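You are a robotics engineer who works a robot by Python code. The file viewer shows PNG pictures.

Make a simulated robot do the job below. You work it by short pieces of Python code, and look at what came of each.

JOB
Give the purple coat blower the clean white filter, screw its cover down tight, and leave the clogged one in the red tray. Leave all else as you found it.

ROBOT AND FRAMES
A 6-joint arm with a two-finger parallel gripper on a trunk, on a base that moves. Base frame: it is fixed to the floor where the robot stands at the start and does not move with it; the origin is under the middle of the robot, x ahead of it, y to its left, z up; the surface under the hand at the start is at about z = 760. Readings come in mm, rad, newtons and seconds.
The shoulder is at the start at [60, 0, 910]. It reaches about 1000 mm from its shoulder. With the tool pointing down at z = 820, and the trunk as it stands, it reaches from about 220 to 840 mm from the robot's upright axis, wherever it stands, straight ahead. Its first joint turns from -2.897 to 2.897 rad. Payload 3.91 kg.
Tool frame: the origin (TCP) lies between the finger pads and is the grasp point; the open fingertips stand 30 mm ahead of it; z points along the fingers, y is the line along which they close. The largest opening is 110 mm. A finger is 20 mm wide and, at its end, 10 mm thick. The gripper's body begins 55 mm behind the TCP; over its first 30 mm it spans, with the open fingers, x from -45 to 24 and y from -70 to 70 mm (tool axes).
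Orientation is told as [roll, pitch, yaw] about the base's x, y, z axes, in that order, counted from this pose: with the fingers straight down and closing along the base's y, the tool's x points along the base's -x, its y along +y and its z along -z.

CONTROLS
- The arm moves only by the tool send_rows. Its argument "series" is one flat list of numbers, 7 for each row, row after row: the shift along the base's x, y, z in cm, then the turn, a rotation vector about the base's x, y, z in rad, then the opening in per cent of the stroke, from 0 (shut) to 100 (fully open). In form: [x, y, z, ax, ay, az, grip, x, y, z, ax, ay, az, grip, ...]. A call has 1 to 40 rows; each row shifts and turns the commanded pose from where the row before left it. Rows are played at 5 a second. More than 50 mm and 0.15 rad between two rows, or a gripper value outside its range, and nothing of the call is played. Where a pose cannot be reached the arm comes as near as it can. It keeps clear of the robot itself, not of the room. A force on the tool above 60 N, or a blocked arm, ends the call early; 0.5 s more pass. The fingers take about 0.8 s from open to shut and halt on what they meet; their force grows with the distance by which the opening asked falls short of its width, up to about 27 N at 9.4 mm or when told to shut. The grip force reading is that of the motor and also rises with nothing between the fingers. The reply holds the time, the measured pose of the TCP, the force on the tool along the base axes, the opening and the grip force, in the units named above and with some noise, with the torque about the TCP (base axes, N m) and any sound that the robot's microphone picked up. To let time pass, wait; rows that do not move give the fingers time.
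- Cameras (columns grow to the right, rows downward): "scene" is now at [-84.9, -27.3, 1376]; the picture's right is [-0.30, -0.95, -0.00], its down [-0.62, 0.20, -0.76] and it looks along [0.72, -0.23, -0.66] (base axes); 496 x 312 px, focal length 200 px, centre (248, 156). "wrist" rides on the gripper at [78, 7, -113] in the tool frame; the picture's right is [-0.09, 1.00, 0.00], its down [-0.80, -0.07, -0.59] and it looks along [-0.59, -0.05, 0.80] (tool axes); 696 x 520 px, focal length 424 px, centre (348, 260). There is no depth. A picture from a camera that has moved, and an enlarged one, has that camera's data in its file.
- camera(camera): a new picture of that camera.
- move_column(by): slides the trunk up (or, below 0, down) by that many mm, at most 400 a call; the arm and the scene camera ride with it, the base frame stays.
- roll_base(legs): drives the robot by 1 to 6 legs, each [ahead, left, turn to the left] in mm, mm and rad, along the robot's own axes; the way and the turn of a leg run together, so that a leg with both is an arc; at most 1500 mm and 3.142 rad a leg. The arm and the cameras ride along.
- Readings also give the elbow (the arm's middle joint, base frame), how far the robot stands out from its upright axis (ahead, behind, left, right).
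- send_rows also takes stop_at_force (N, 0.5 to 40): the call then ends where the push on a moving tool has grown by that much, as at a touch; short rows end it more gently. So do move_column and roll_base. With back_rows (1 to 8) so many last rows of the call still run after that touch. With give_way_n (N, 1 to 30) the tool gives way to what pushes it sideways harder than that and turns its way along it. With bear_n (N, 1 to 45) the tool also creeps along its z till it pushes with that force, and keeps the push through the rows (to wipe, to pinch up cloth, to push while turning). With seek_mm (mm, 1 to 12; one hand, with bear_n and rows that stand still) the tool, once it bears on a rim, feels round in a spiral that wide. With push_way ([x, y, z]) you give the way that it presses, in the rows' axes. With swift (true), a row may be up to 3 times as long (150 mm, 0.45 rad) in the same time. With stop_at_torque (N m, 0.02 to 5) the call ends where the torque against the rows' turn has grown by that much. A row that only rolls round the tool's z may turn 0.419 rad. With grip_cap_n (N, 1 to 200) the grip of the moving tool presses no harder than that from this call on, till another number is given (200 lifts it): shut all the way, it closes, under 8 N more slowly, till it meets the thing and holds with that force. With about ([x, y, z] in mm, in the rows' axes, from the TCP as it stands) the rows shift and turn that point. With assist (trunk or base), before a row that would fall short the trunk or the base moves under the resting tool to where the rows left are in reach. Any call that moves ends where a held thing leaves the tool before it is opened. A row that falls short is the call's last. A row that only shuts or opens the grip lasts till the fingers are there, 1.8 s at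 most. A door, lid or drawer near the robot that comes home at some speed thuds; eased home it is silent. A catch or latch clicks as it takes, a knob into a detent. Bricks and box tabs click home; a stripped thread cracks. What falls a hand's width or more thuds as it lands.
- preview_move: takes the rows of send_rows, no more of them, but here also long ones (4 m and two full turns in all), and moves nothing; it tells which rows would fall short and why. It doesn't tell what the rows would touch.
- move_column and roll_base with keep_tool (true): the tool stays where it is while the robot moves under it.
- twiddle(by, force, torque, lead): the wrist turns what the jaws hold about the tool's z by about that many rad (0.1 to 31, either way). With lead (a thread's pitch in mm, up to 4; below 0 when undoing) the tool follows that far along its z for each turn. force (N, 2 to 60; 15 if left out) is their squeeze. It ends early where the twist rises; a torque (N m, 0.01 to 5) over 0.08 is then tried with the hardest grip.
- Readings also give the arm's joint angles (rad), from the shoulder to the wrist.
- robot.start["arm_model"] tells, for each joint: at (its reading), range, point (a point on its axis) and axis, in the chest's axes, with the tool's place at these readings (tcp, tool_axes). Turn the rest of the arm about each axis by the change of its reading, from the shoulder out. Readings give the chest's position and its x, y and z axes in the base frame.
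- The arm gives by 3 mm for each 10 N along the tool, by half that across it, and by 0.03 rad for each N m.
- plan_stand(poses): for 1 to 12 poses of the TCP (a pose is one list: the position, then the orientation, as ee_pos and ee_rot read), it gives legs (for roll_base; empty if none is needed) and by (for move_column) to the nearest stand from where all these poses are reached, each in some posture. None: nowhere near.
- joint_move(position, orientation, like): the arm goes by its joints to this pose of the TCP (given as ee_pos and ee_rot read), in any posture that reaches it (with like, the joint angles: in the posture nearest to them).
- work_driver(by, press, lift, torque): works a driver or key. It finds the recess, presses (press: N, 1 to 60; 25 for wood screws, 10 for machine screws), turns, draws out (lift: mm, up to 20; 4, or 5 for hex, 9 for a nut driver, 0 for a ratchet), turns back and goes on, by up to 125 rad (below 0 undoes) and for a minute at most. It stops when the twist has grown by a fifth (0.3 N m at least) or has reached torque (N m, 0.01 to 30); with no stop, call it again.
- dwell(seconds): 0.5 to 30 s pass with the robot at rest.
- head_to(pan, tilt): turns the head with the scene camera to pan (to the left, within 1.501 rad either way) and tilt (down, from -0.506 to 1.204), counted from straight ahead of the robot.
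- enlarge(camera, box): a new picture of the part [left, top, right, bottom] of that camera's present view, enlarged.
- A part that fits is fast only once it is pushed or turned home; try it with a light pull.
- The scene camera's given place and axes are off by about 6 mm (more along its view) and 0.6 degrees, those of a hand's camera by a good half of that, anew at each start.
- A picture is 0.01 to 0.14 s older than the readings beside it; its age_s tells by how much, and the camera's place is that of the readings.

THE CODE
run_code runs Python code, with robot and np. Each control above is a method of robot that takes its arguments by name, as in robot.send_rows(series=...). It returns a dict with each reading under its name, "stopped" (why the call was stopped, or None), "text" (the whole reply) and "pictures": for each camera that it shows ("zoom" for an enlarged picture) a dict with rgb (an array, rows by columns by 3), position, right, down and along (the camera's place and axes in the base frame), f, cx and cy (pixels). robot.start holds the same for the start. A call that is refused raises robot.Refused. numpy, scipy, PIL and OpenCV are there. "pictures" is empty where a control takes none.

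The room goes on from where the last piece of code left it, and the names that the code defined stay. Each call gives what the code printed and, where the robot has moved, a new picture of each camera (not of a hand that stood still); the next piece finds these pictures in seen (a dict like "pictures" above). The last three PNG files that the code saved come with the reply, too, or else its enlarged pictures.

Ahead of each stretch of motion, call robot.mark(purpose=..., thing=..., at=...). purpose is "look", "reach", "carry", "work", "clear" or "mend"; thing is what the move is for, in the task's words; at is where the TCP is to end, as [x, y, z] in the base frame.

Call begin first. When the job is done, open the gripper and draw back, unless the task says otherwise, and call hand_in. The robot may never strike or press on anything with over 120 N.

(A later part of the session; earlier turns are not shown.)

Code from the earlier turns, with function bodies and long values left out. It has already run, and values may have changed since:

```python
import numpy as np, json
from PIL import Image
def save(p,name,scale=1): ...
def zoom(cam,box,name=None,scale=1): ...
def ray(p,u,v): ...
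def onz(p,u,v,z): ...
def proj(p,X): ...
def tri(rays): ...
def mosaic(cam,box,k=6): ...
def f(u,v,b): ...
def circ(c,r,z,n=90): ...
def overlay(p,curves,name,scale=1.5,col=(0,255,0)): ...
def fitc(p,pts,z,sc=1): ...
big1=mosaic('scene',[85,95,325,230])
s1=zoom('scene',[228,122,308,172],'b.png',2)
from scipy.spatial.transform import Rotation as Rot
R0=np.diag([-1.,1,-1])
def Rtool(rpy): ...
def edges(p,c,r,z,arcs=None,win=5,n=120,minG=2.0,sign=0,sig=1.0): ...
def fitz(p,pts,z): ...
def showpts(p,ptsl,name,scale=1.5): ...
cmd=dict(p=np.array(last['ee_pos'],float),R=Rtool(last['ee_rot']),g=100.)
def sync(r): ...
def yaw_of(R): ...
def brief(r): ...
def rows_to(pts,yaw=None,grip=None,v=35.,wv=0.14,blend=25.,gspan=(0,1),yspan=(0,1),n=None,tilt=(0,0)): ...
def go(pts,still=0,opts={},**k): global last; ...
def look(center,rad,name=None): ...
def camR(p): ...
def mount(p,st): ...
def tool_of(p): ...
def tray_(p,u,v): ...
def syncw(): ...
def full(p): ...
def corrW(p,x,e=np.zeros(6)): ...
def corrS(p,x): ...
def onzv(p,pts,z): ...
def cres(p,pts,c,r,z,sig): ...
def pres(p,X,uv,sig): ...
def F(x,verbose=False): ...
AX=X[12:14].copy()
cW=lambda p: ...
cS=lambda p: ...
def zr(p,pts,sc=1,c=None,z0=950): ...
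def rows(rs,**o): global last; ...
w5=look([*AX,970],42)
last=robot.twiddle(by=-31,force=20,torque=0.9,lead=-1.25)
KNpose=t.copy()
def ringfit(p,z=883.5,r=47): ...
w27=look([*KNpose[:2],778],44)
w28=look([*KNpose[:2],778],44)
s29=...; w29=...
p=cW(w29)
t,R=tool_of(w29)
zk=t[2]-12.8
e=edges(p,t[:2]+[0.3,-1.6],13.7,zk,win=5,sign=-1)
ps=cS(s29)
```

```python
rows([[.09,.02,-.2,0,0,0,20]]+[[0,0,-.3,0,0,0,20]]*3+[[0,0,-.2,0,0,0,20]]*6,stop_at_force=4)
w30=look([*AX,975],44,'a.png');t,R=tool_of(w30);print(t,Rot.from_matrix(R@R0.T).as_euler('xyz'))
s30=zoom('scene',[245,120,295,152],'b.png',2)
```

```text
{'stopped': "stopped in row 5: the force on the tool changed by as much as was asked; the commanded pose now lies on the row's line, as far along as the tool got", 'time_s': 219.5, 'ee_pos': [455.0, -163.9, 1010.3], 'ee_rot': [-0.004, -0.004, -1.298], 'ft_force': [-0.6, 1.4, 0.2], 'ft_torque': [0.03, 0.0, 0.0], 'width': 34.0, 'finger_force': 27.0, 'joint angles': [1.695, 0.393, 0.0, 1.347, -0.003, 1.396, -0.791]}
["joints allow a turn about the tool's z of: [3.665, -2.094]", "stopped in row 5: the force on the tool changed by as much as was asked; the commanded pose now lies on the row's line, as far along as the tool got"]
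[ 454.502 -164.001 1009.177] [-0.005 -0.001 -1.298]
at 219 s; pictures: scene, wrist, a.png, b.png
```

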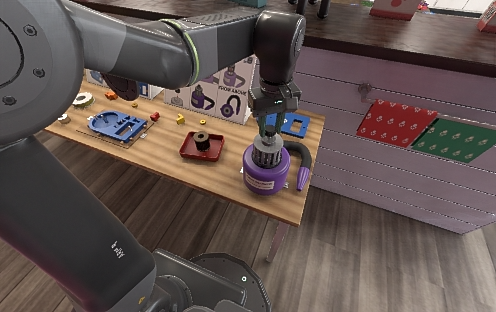

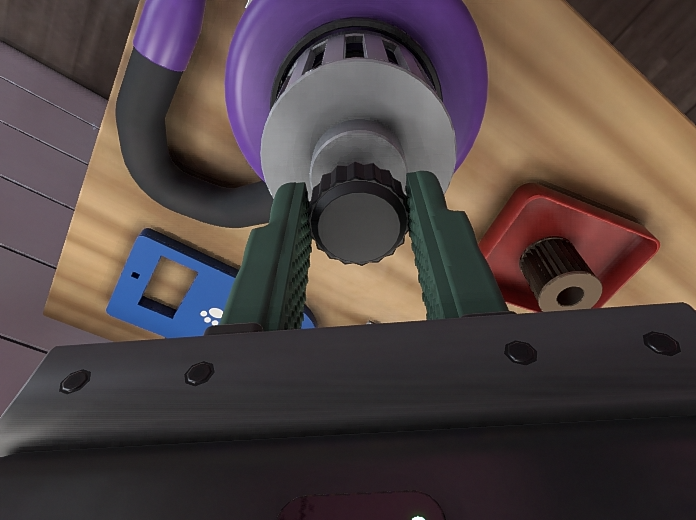

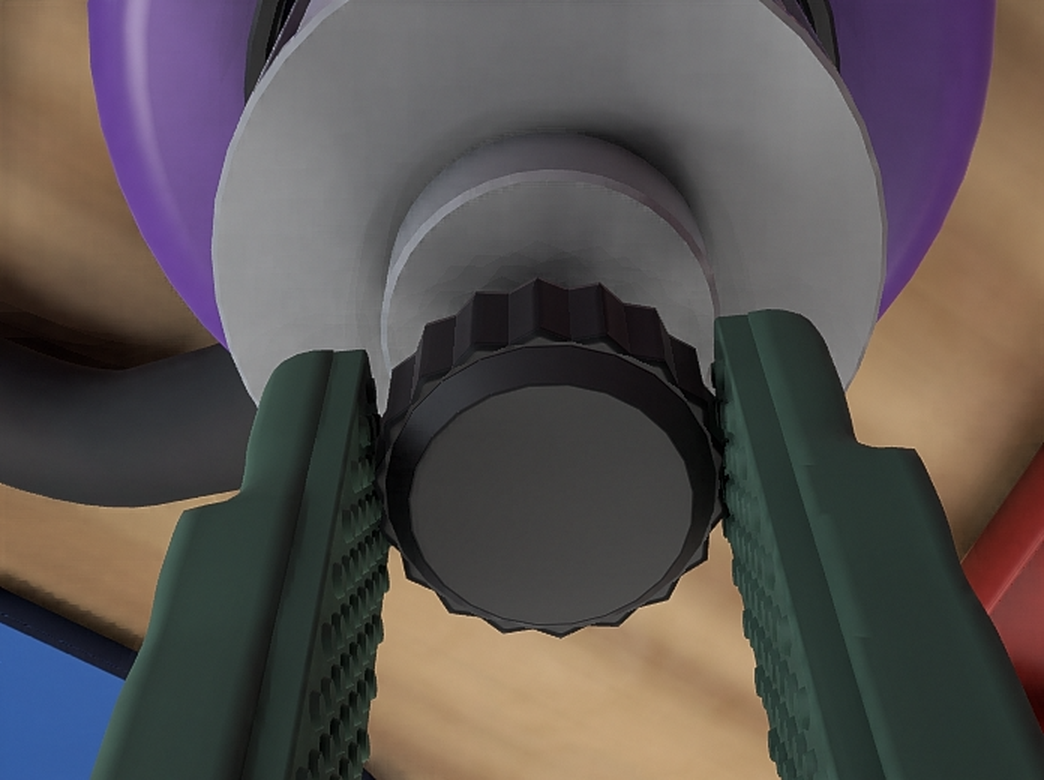

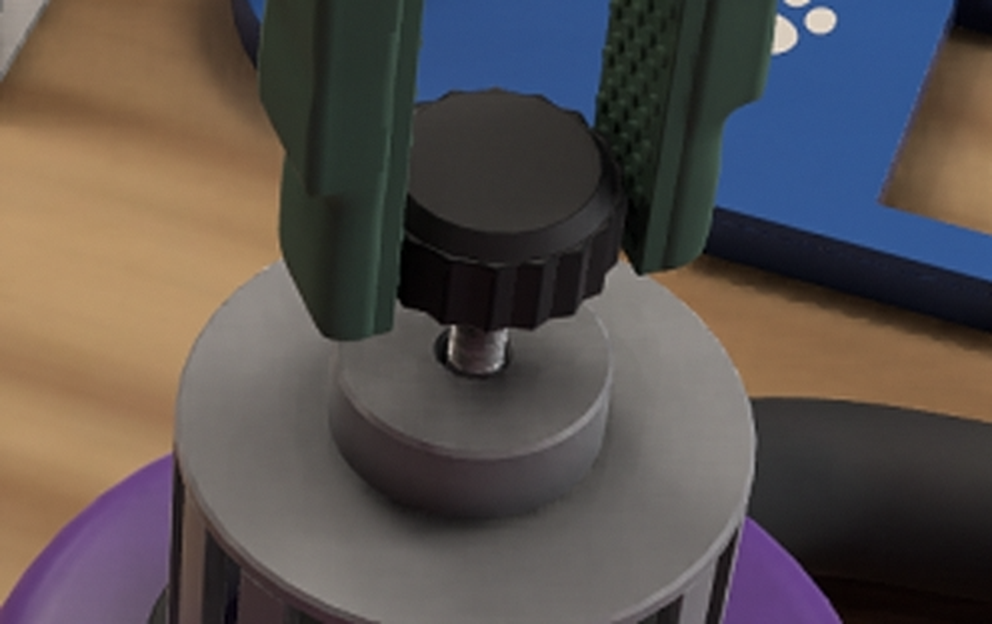

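```python
p=cW(w30);t,R=tool_of(w30);zk=t[2]-12.8
e=edges(p,t[:2]+[0.3,-1.6],13.7,zk,win=5,sign=-1);print('knob',fitz(p,e,zk))
for z in (960,961): print('boss',z,fitc(p,[(388,325),(550,181),(714,305),(437,226),(663,220)],z,1.5))
print('cover',fitc(p,[(217,265),(882,250),(241,130),(853,110),(243,380),(850,375)],945.5,1.5))
# same measure at the first grip, when the knob sat on the rod
p=cW(w5);t5,_=tool_of(w5);e=edges(p,AX,13.7,981.6,win=5,sign=-1);print('first grip: knob',fitz(p,e,981.6),t5)
for z in (960,961): print('boss',z,fitc(p,[(392,290),(563,166),(730,290),(450,207),(680,208)],z,1.5))
```

```text
knob (array([ 454.841, -165.756,   13.678]), np.float64(0.062065494165756796))
boss 960 (array([ 455.34, -164.93,   19.27]), np.float64(0.03))
boss 961 (array([ 455.23, -164.47,   19.15]), np.float64(0.03))
cover (array([ 454.98, -164.42,   41.42]), np.float64(0.25))
first grip: knob (array([ 455.853, -163.322,   13.928]), np.float64(0.12955455207712596)) [ 455.765 -163.553  994.47 ]
boss 960 (array([ 456.61, -163.11,   18.74]), np.float64(0.18))
boss 961 (array([ 457.11, -163.02,   18.61]), np.float64(0.17))
at 219 s; pictures: none, as the robot has not moved
```

```python
rows([[0,.1,0,0,0,0,20]]+[[0,0,-.2,0,0,0,20]]*8,stop_at_force=6)
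w31=look([*AX,975],44,'a.png');t,R=tool_of(w31);print(t,Rot.from_matrix(R@R0.T).as_euler('xyz'))
s31=zoom('scene',[245,120,295,152],'b.png',2)
```

```text
{'stopped': "stopped in row 7: the force on the tool changed by as much as was asked; the commanded pose now lies on the row's line, as far along as the tool got", 'time_s': 221.4, 'ee_pos': [454.9, -161.8, 1000.4], 'ee_rot': [-0.001, -0.002, -1.296], 'ft_force': [-0.2, 2.3, -0.4], 'ft_torque': [0.04, 0.0, 0.02], 'width': 34.0, 'finger_force': 27.2, 'joint angles': [1.696, 0.4, 0.0, 1.368, -0.002, 1.372, -0.791]}
["joints allow a turn about the tool's z of: [3.665, -2.094]", "stopped in row 7: the force on the tool changed by as much as was asked; the commanded pose now lies on the row's line, as far along as the tool got"]
[ 455.2   -161.777  999.594] [-0.003  0.002 -1.296]
at 221 s; pictures: scene, wrist, a.png, b.png
```

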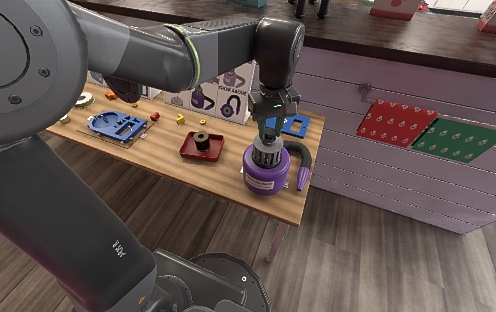

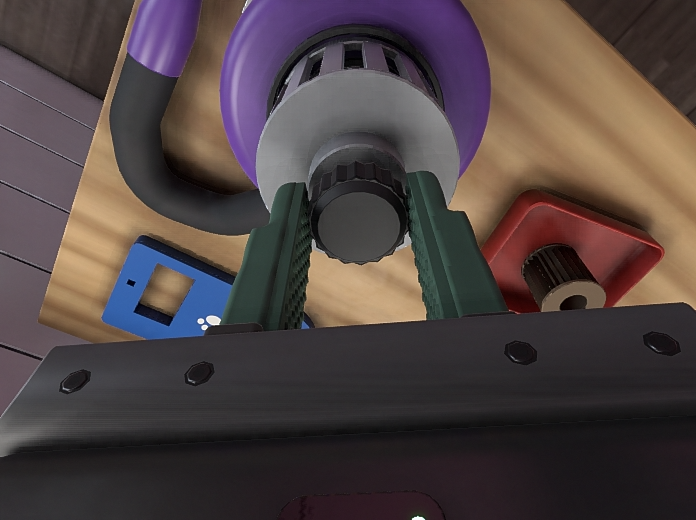

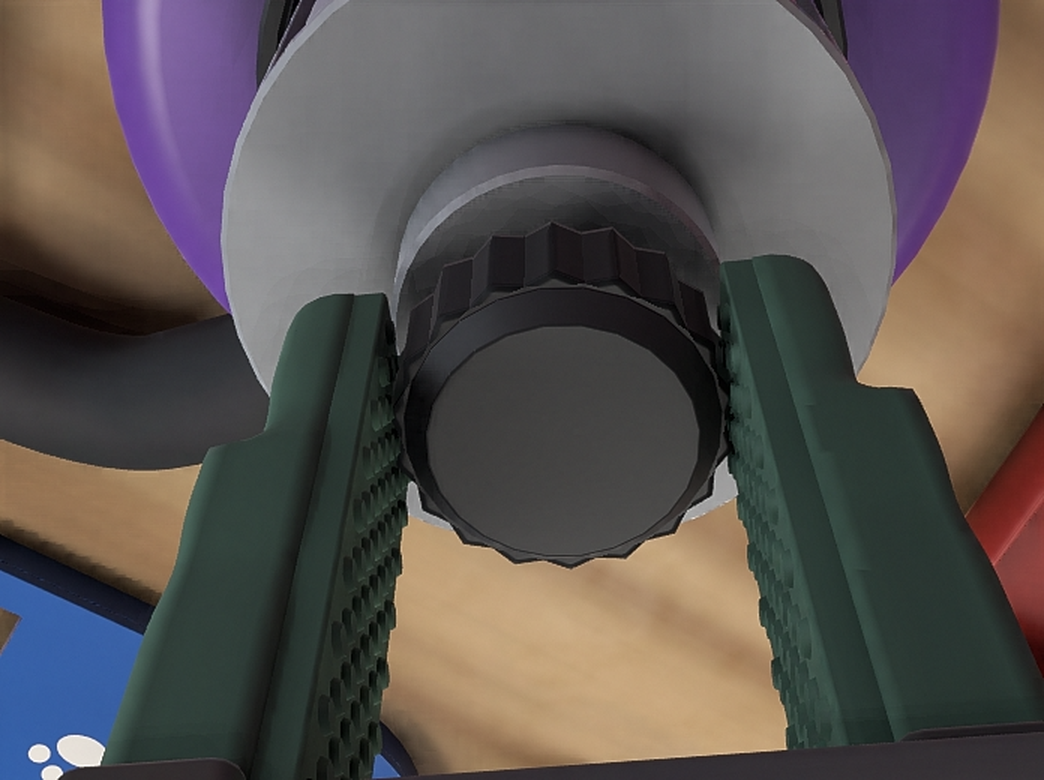

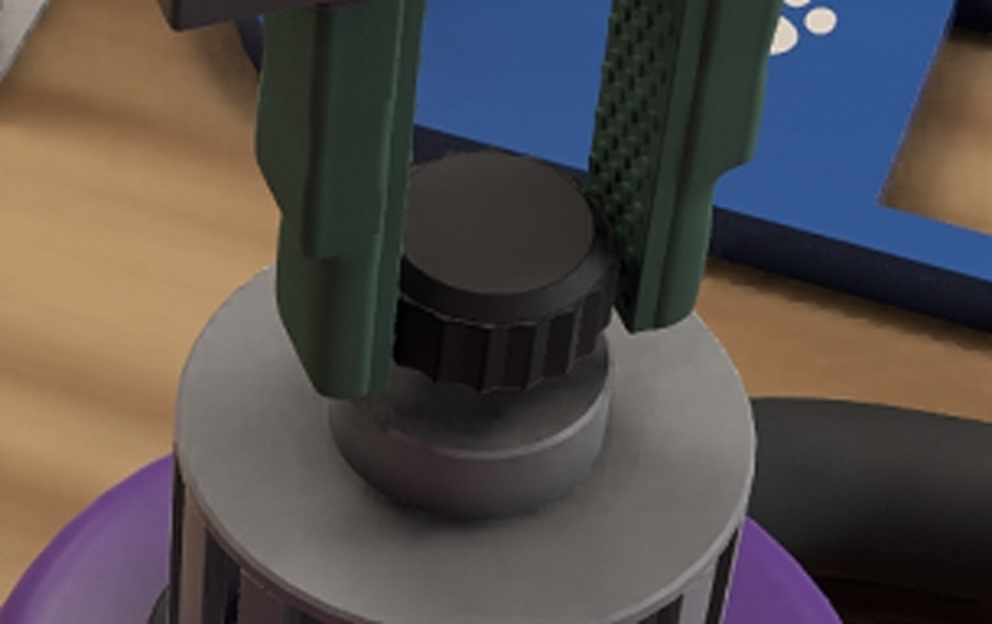

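```python
t,R=syncw();cmd['R']=R
p=cW(w31);zk=t[2]-12.8
e=edges(p,t[:2]+[0.3,-1.6],13.7,zk,win=5,sign=-1);kc=fitz(p,e,zk)[0];print('knob',kc,'offset',kc[:2]-t[:2])
off=(kc[:2]-t[:2])*0.9
robot.mark(purpose='work',thing="the cover's knob",at=[455.4,-163.3,994])
rs=[[0,.02,-.05,0,0,-.08,20],[0,0,-.03,0,0,-.12,20]]+[[0,0,-.003,0,0,-.148,20]]*19+[[0,0,0,0,0,-.09,20],[0,0,0,0,0,-.04,20]]
rows(rs,about=[float(off[0]),float(off[1]),0.],stop_at_torque=0.3)
w32=look([*AX,975],44,'a.png');t,R=tool_of(w32);print(t,Rot.from_matrix(R@R0.T).as_euler('xyz'))
s32=zoom('scene',[245,120,295,152],'b.png',2)
```

```text
knob [ 455.531 -163.402   13.712] offset [ 0.33  -1.625]
{'stopped': None, 'time_s': 226.2, 'ee_pos': [456.6, -164.3, 1000.8], 'ee_rot': [-0.005, -0.004, 1.846], 'ft_force': [0.3, 4.9, -0.6], 'ft_torque': [0.14, 0.05, 0.04], 'width': 34.0, 'finger_force': 26.9, 'joint angles': [1.693, 0.407, 0.0, 1.36, 0.0, 1.381, 2.349]}
["joints allow a turn about the tool's z of: [0.524, -5.236]"]
[ 455.736 -164.217 1000.484] [-0.005 -0.004  1.847]
at 226 s; pictures: scene, wrist, a.png, b.png
```

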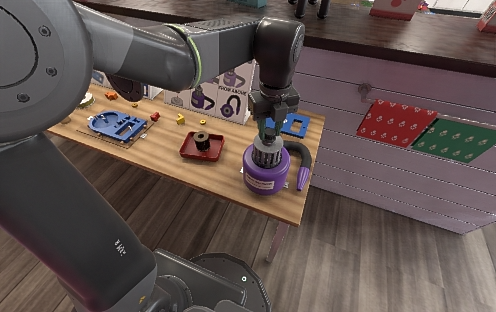

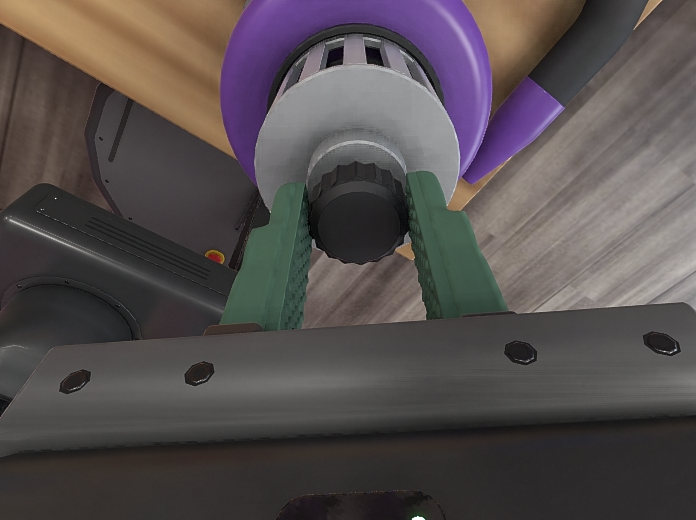

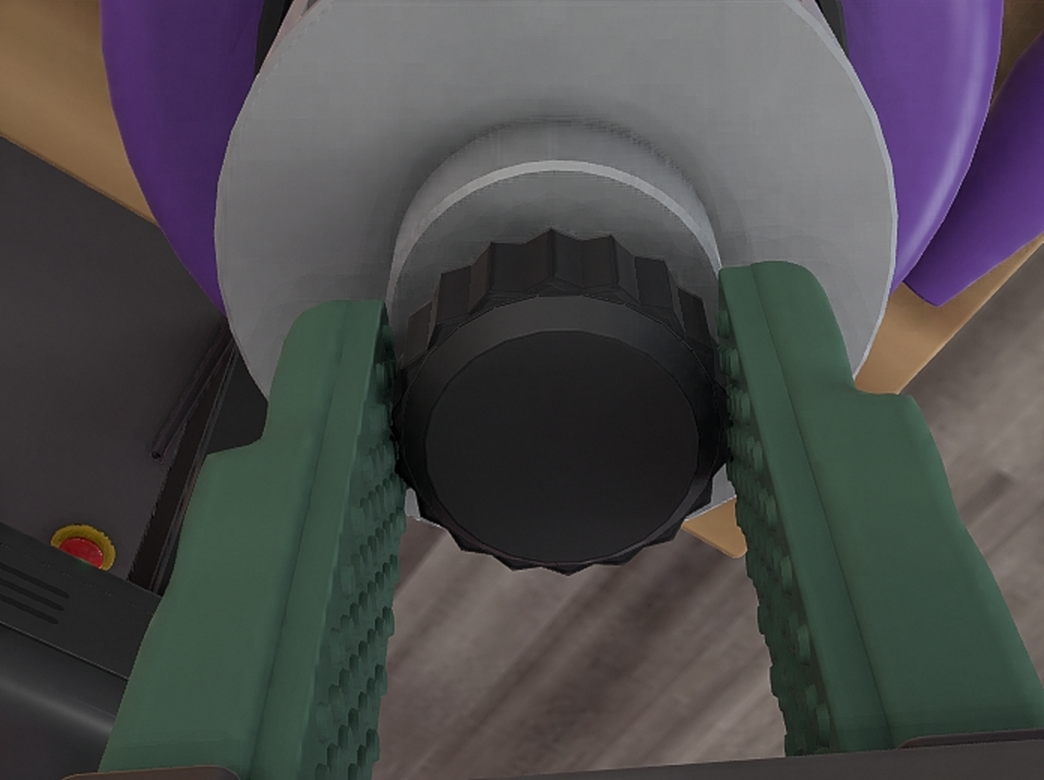

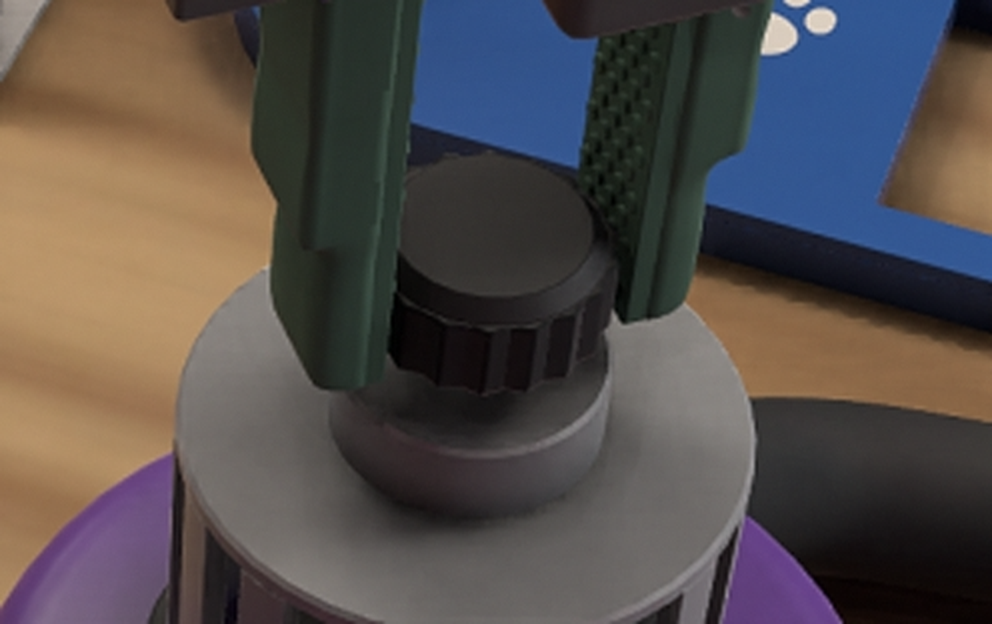

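```python
robot.mark(purpose='work',thing="the cover's knob",at=[455.4,-163.3,994])
rs=[[0,0,0,0,0,0,42],[-.025,.19,-.03,0,0,.14,42]]+[[0,0,0,0,0,a,42] for a in [.3]+[.4]*9+[.3,.15]]
rows(rs)
print(tool_of(robot.camera(camera='wrist')['pictures']['wrist'])[0])
last=robot.twiddle(by=30,force=20,torque=0.5,lead=1.25)
brief(last)
w33=look([*AX,970],44);t,R=tool_of(w33);print(t,Rot.from_matrix(R@R0.T).as_euler('xyz'))
overlay(cW(w33),[circ(AX,13.7,981.6),circ(AX,19,960)],'a.png')
s33=zoom('scene',[228,122,308,172],'b.png',2)
```

```text
{'stopped': None, 'time_s': 230.7, 'ee_pos': [455.1, -162.0, 1000.2], 'ee_rot': [-0.006, -0.005, 0.053], 'ft_force': [0.5, -0.1, -0.6], 'ft_torque': [0.02, 0.05, 0.05], 'width': 46.0, 'finger_force': 0.0, 'joint angles': [1.698, 0.4, 0.0, 1.367, 0.007, 1.372, -2.147]}
["joints allow a turn about the tool's z of: [5.061, -0.873]"]
[ 455.55  -161.628  999.762]
{'stopped': None, 'time_s': 293.4, 'ee_pos': [455.8, -162.0, 997.6], 'ee_rot': [0.007, -0.016, 1.617], 'ft_force': [-0.1, -0.7, -0.1], 'ft_torque': [-0.01, -0.01, 0.03], 'width': 54.1, 'finger_force': 0.0, 'joint angles': [1.689, 0.408, 0.0, 1.37, -0.016, 1.37, 2.588]}
['mean force: [0.3, -0.02, -0.24]', 'fingers rolled: 20.42', 'strokes: 7']
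[ 455.304 -163.304  996.215] [ 0.007 -0.016  1.617]
at 293 s; pictures: scene, wrist, a.png, b.png
```

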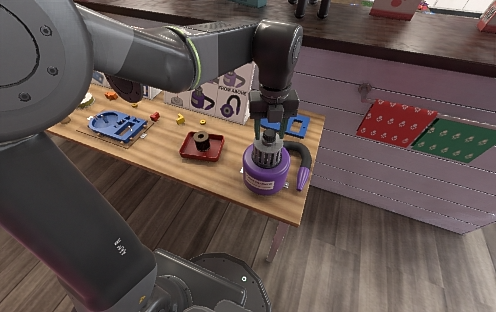

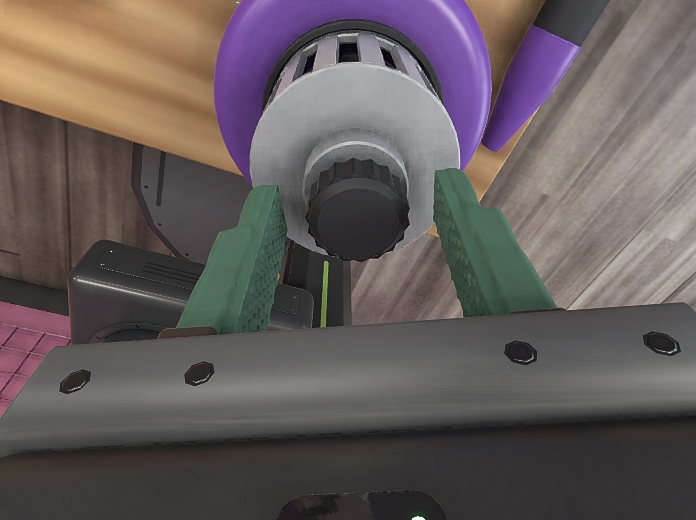

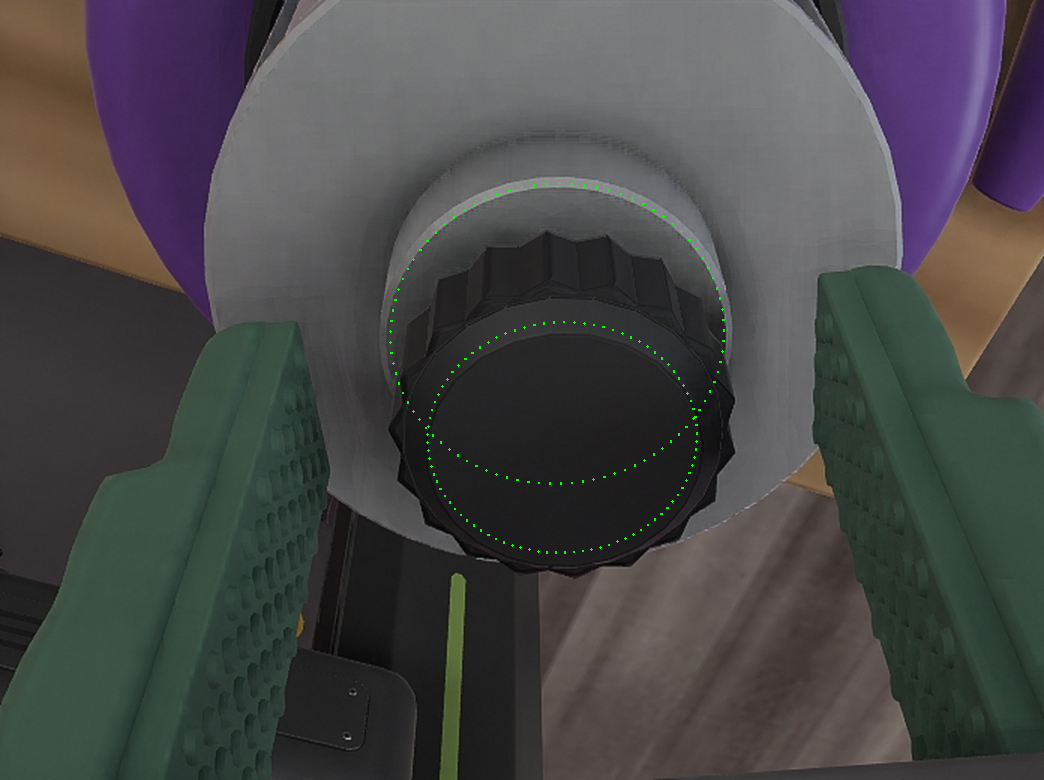

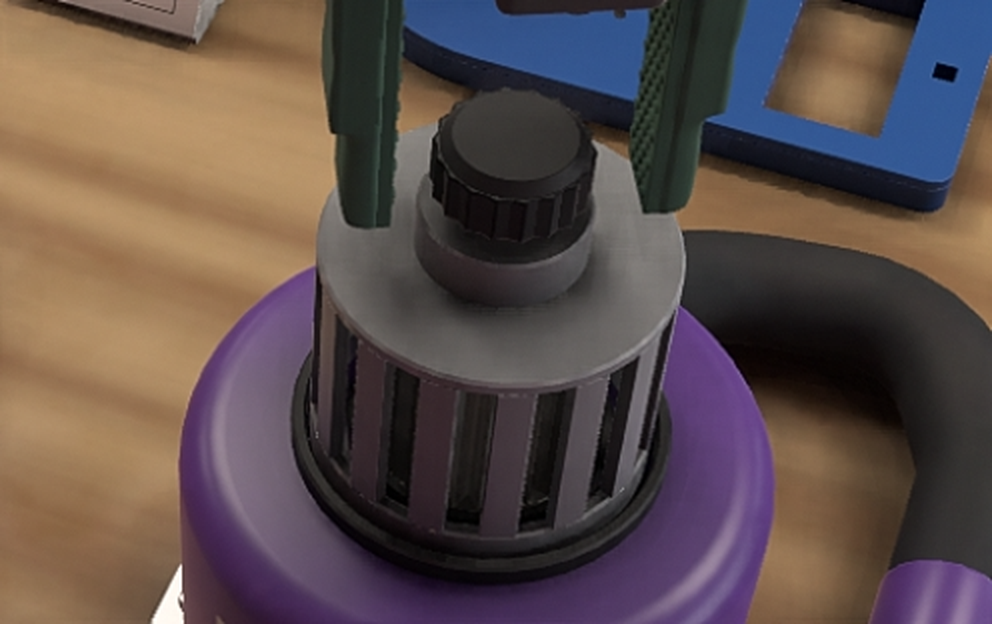

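```python
last=robot.twiddle(by=9,force=20,torque=0.5,lead=1.25)
print(last['text'])
w34=look([*AX,970],44);t,R=tool_of(w34);print(t,Rot.from_matrix(R@R0.T).as_euler('xyz'))
overlay(cW(w34),[circ(AX,13.7,981.6),circ(AX,19,960)],'a.png')
s34=zoom('scene',[228,122,308,172],'b.png',2)
a=Image.fromarray(s1['rgb'].astype(np.uint8)).crop((190,30,320,170)).resize((520,560),Image.LANCZOS)
b=Image.fromarray(s34['rgb'].astype(np.uint8)).crop((190,30,320,170)).resize((520,560),Image.LANCZOS)
Image.fromarray(np.hstack([np.array(a),np.array(b)])).save('c.png')
```

```text
time_s: 340.4
ee_pos: [455.6, -163.6, 995.9]
ee_rot: [-0.011, 0.004, -2.688]
ft_force: [0.2, -0.2, 1.1]
mean force: [-0.38, -0.4, -0.15]
ft_torque: [-0.03, -0.01, 0.0]
width: 54.1
finger_force: 0.1
joint angles: [1.691, 0.408, 0.0, 1.368, -0.007, 1.372, 0.604]
elbow: [680.9, 100.0, 1324.4]
trunk travel left (down, up): [-325.0, 215.0]
robot x, y, heading: [688.5, 232.8, -0.397]
stands out: [280.0, 280.0, 280.0, 512.0]
chest position: [687.1, 231.6, 910.5]
chest axes: [[0.9235, -0.3835, 0.0008], [0.3835, 0.9235, 0.0014], [-0.0013, -0.001, 1.0]]
head pan, tilt: [-1.199, 0.901]
fingers rolled: 7.453
strokes: 5
stopped: the twist at the wrist rose to the torque asked for
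[ 456.197 -163.033  995.954] [-0.011  0.004 -2.688]
at 340 s; pictures: scene, wrist, a.png, b.png, c.png
```

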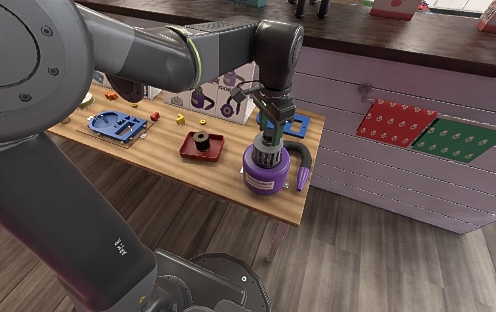

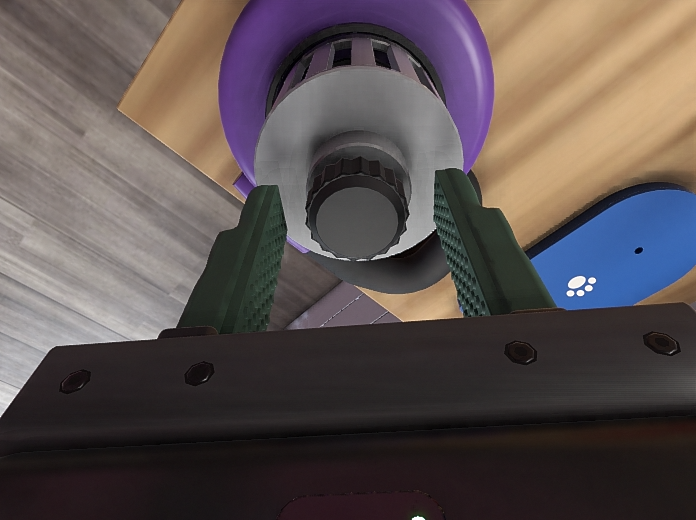

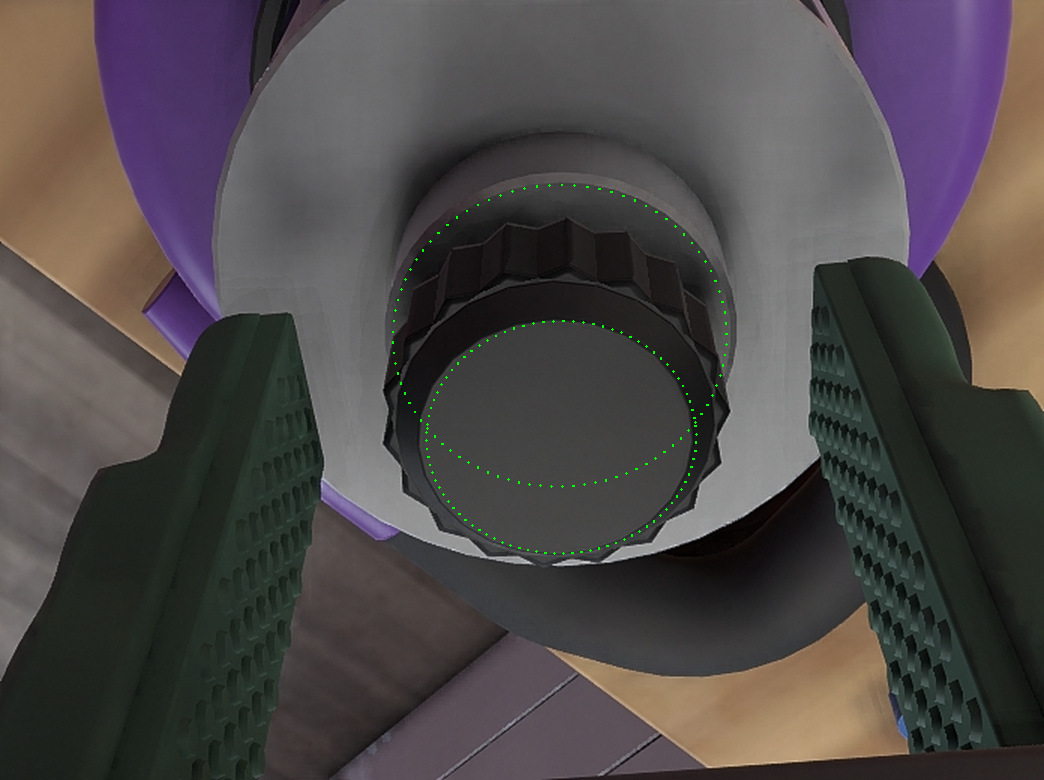

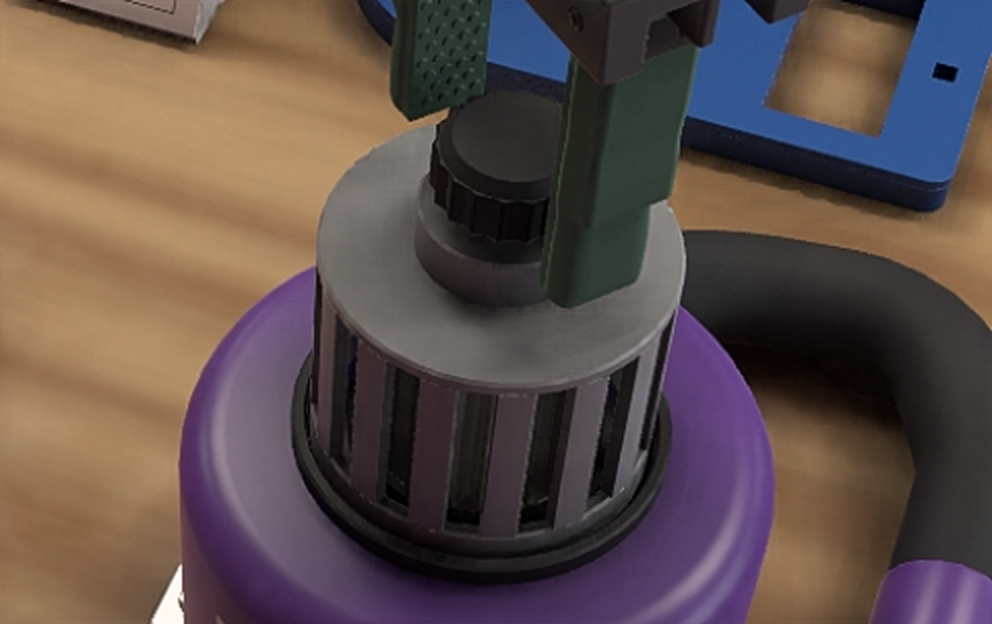

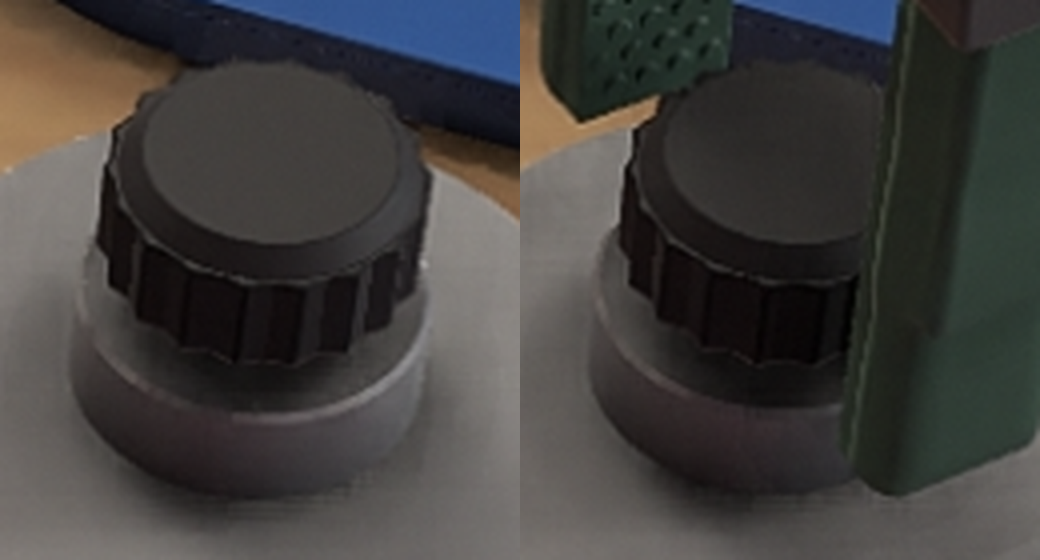

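```python
t,R=syncw();cmd['R']=R;cmd['yaw']=yaw_of(R);cmd['g']=50
robot.mark(purpose='clear',thing="the purple coat blower",at=[t[0],t[1],1110])
go([[t[0],t[1],1110]],grip=100)
big2=mosaic('scene',[85,95,325,230]);save(big2,'a.png')
Image.fromarray(np.clip(np.abs(big2['rgb'].astype(int)-big1['rgb'].astype(int))*3,0,255).astype(np.uint8)).save('b.png')
zoom('scene',[243,128,293,172],'c.png',2);
```

```text
{'stopped': None, 'time_s': 341.8, 'ee_pos': [455.0, -162.6, 1112.8], 'ee_rot': [-0.003, 0.003, -2.687], 'ft_force': [-0.1, -0.4, -0.1], 'ft_torque': [0.01, 0.0, 0.02], 'width': 109.8, 'finger_force': 0.1, 'joint angles': [1.695, 0.351, 0.0, 1.115, -0.002, 1.676, 0.6]}
["joints allow a turn about the tool's z of: [2.269, -3.491]"]
at 342 s; pictures: scene, wrist, a.png, b.png, c.png
```

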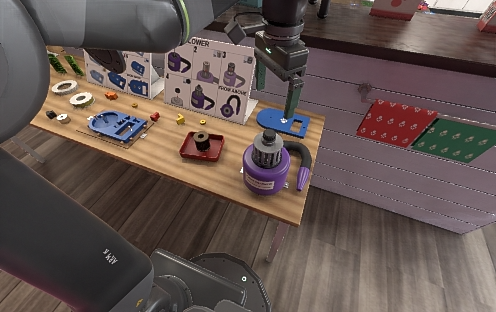

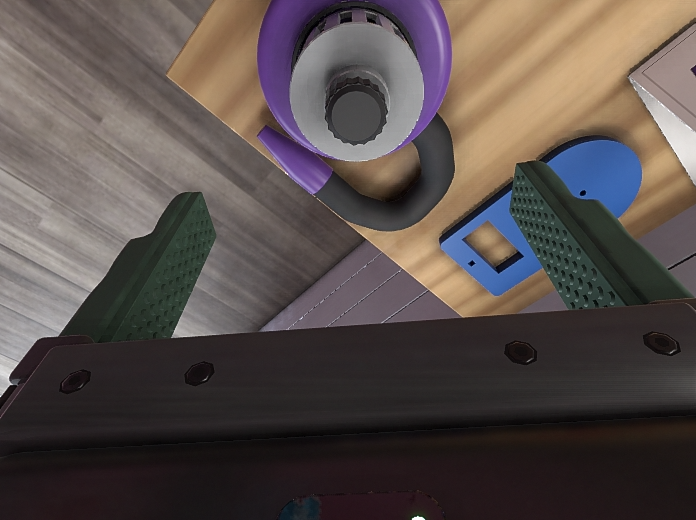

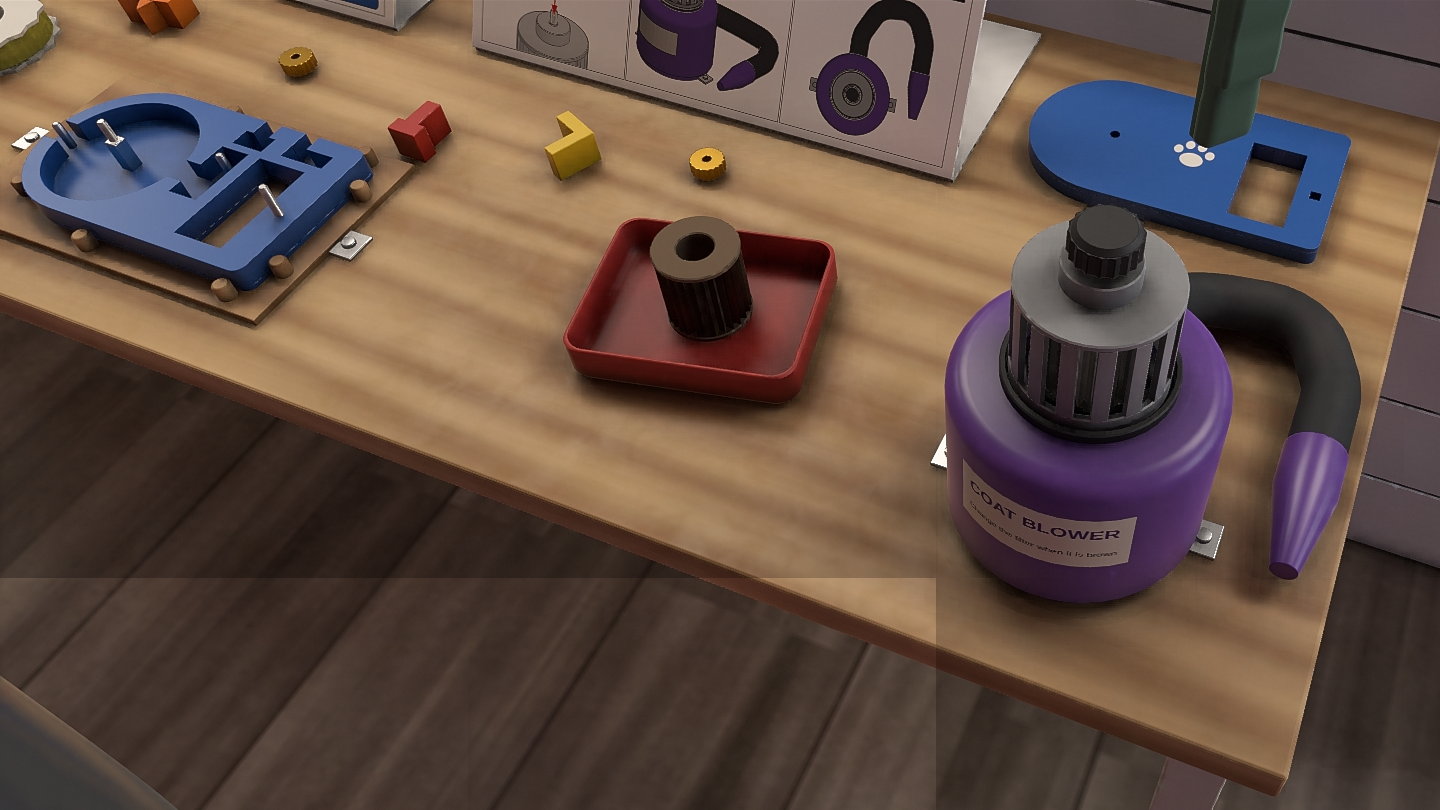

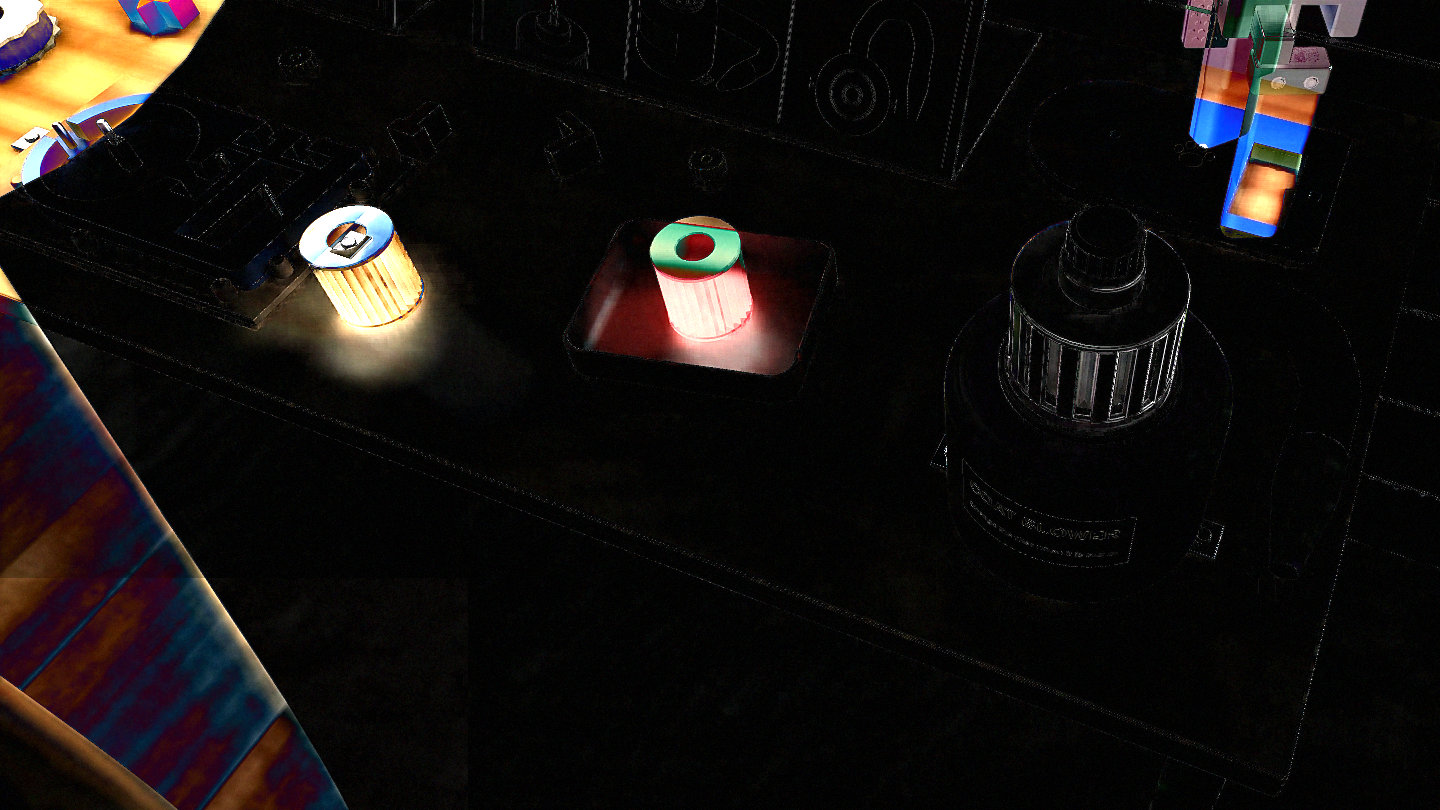

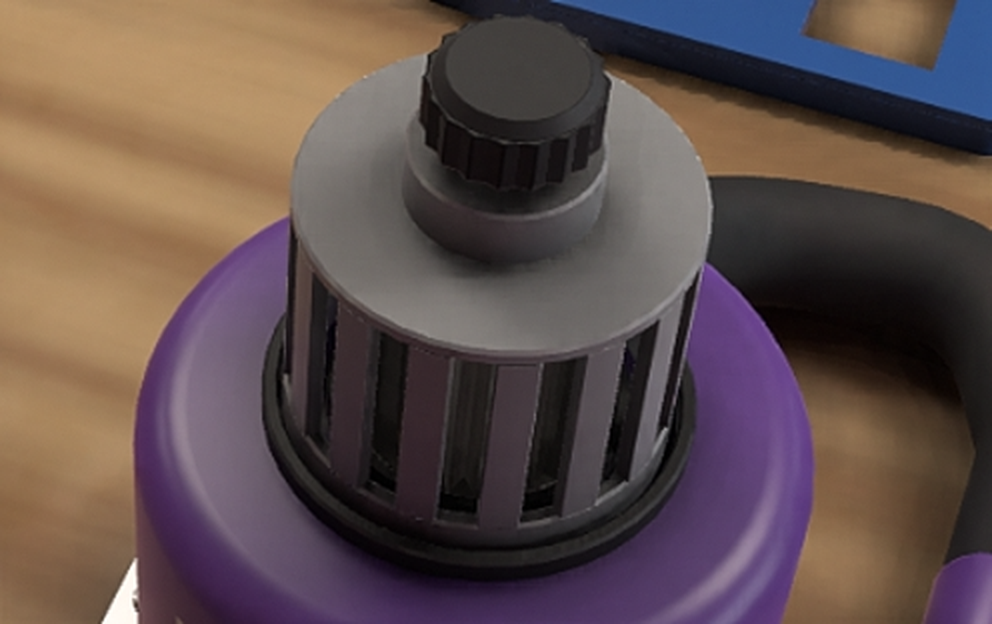

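Request:
hand_in()

```text
Handed in.
```

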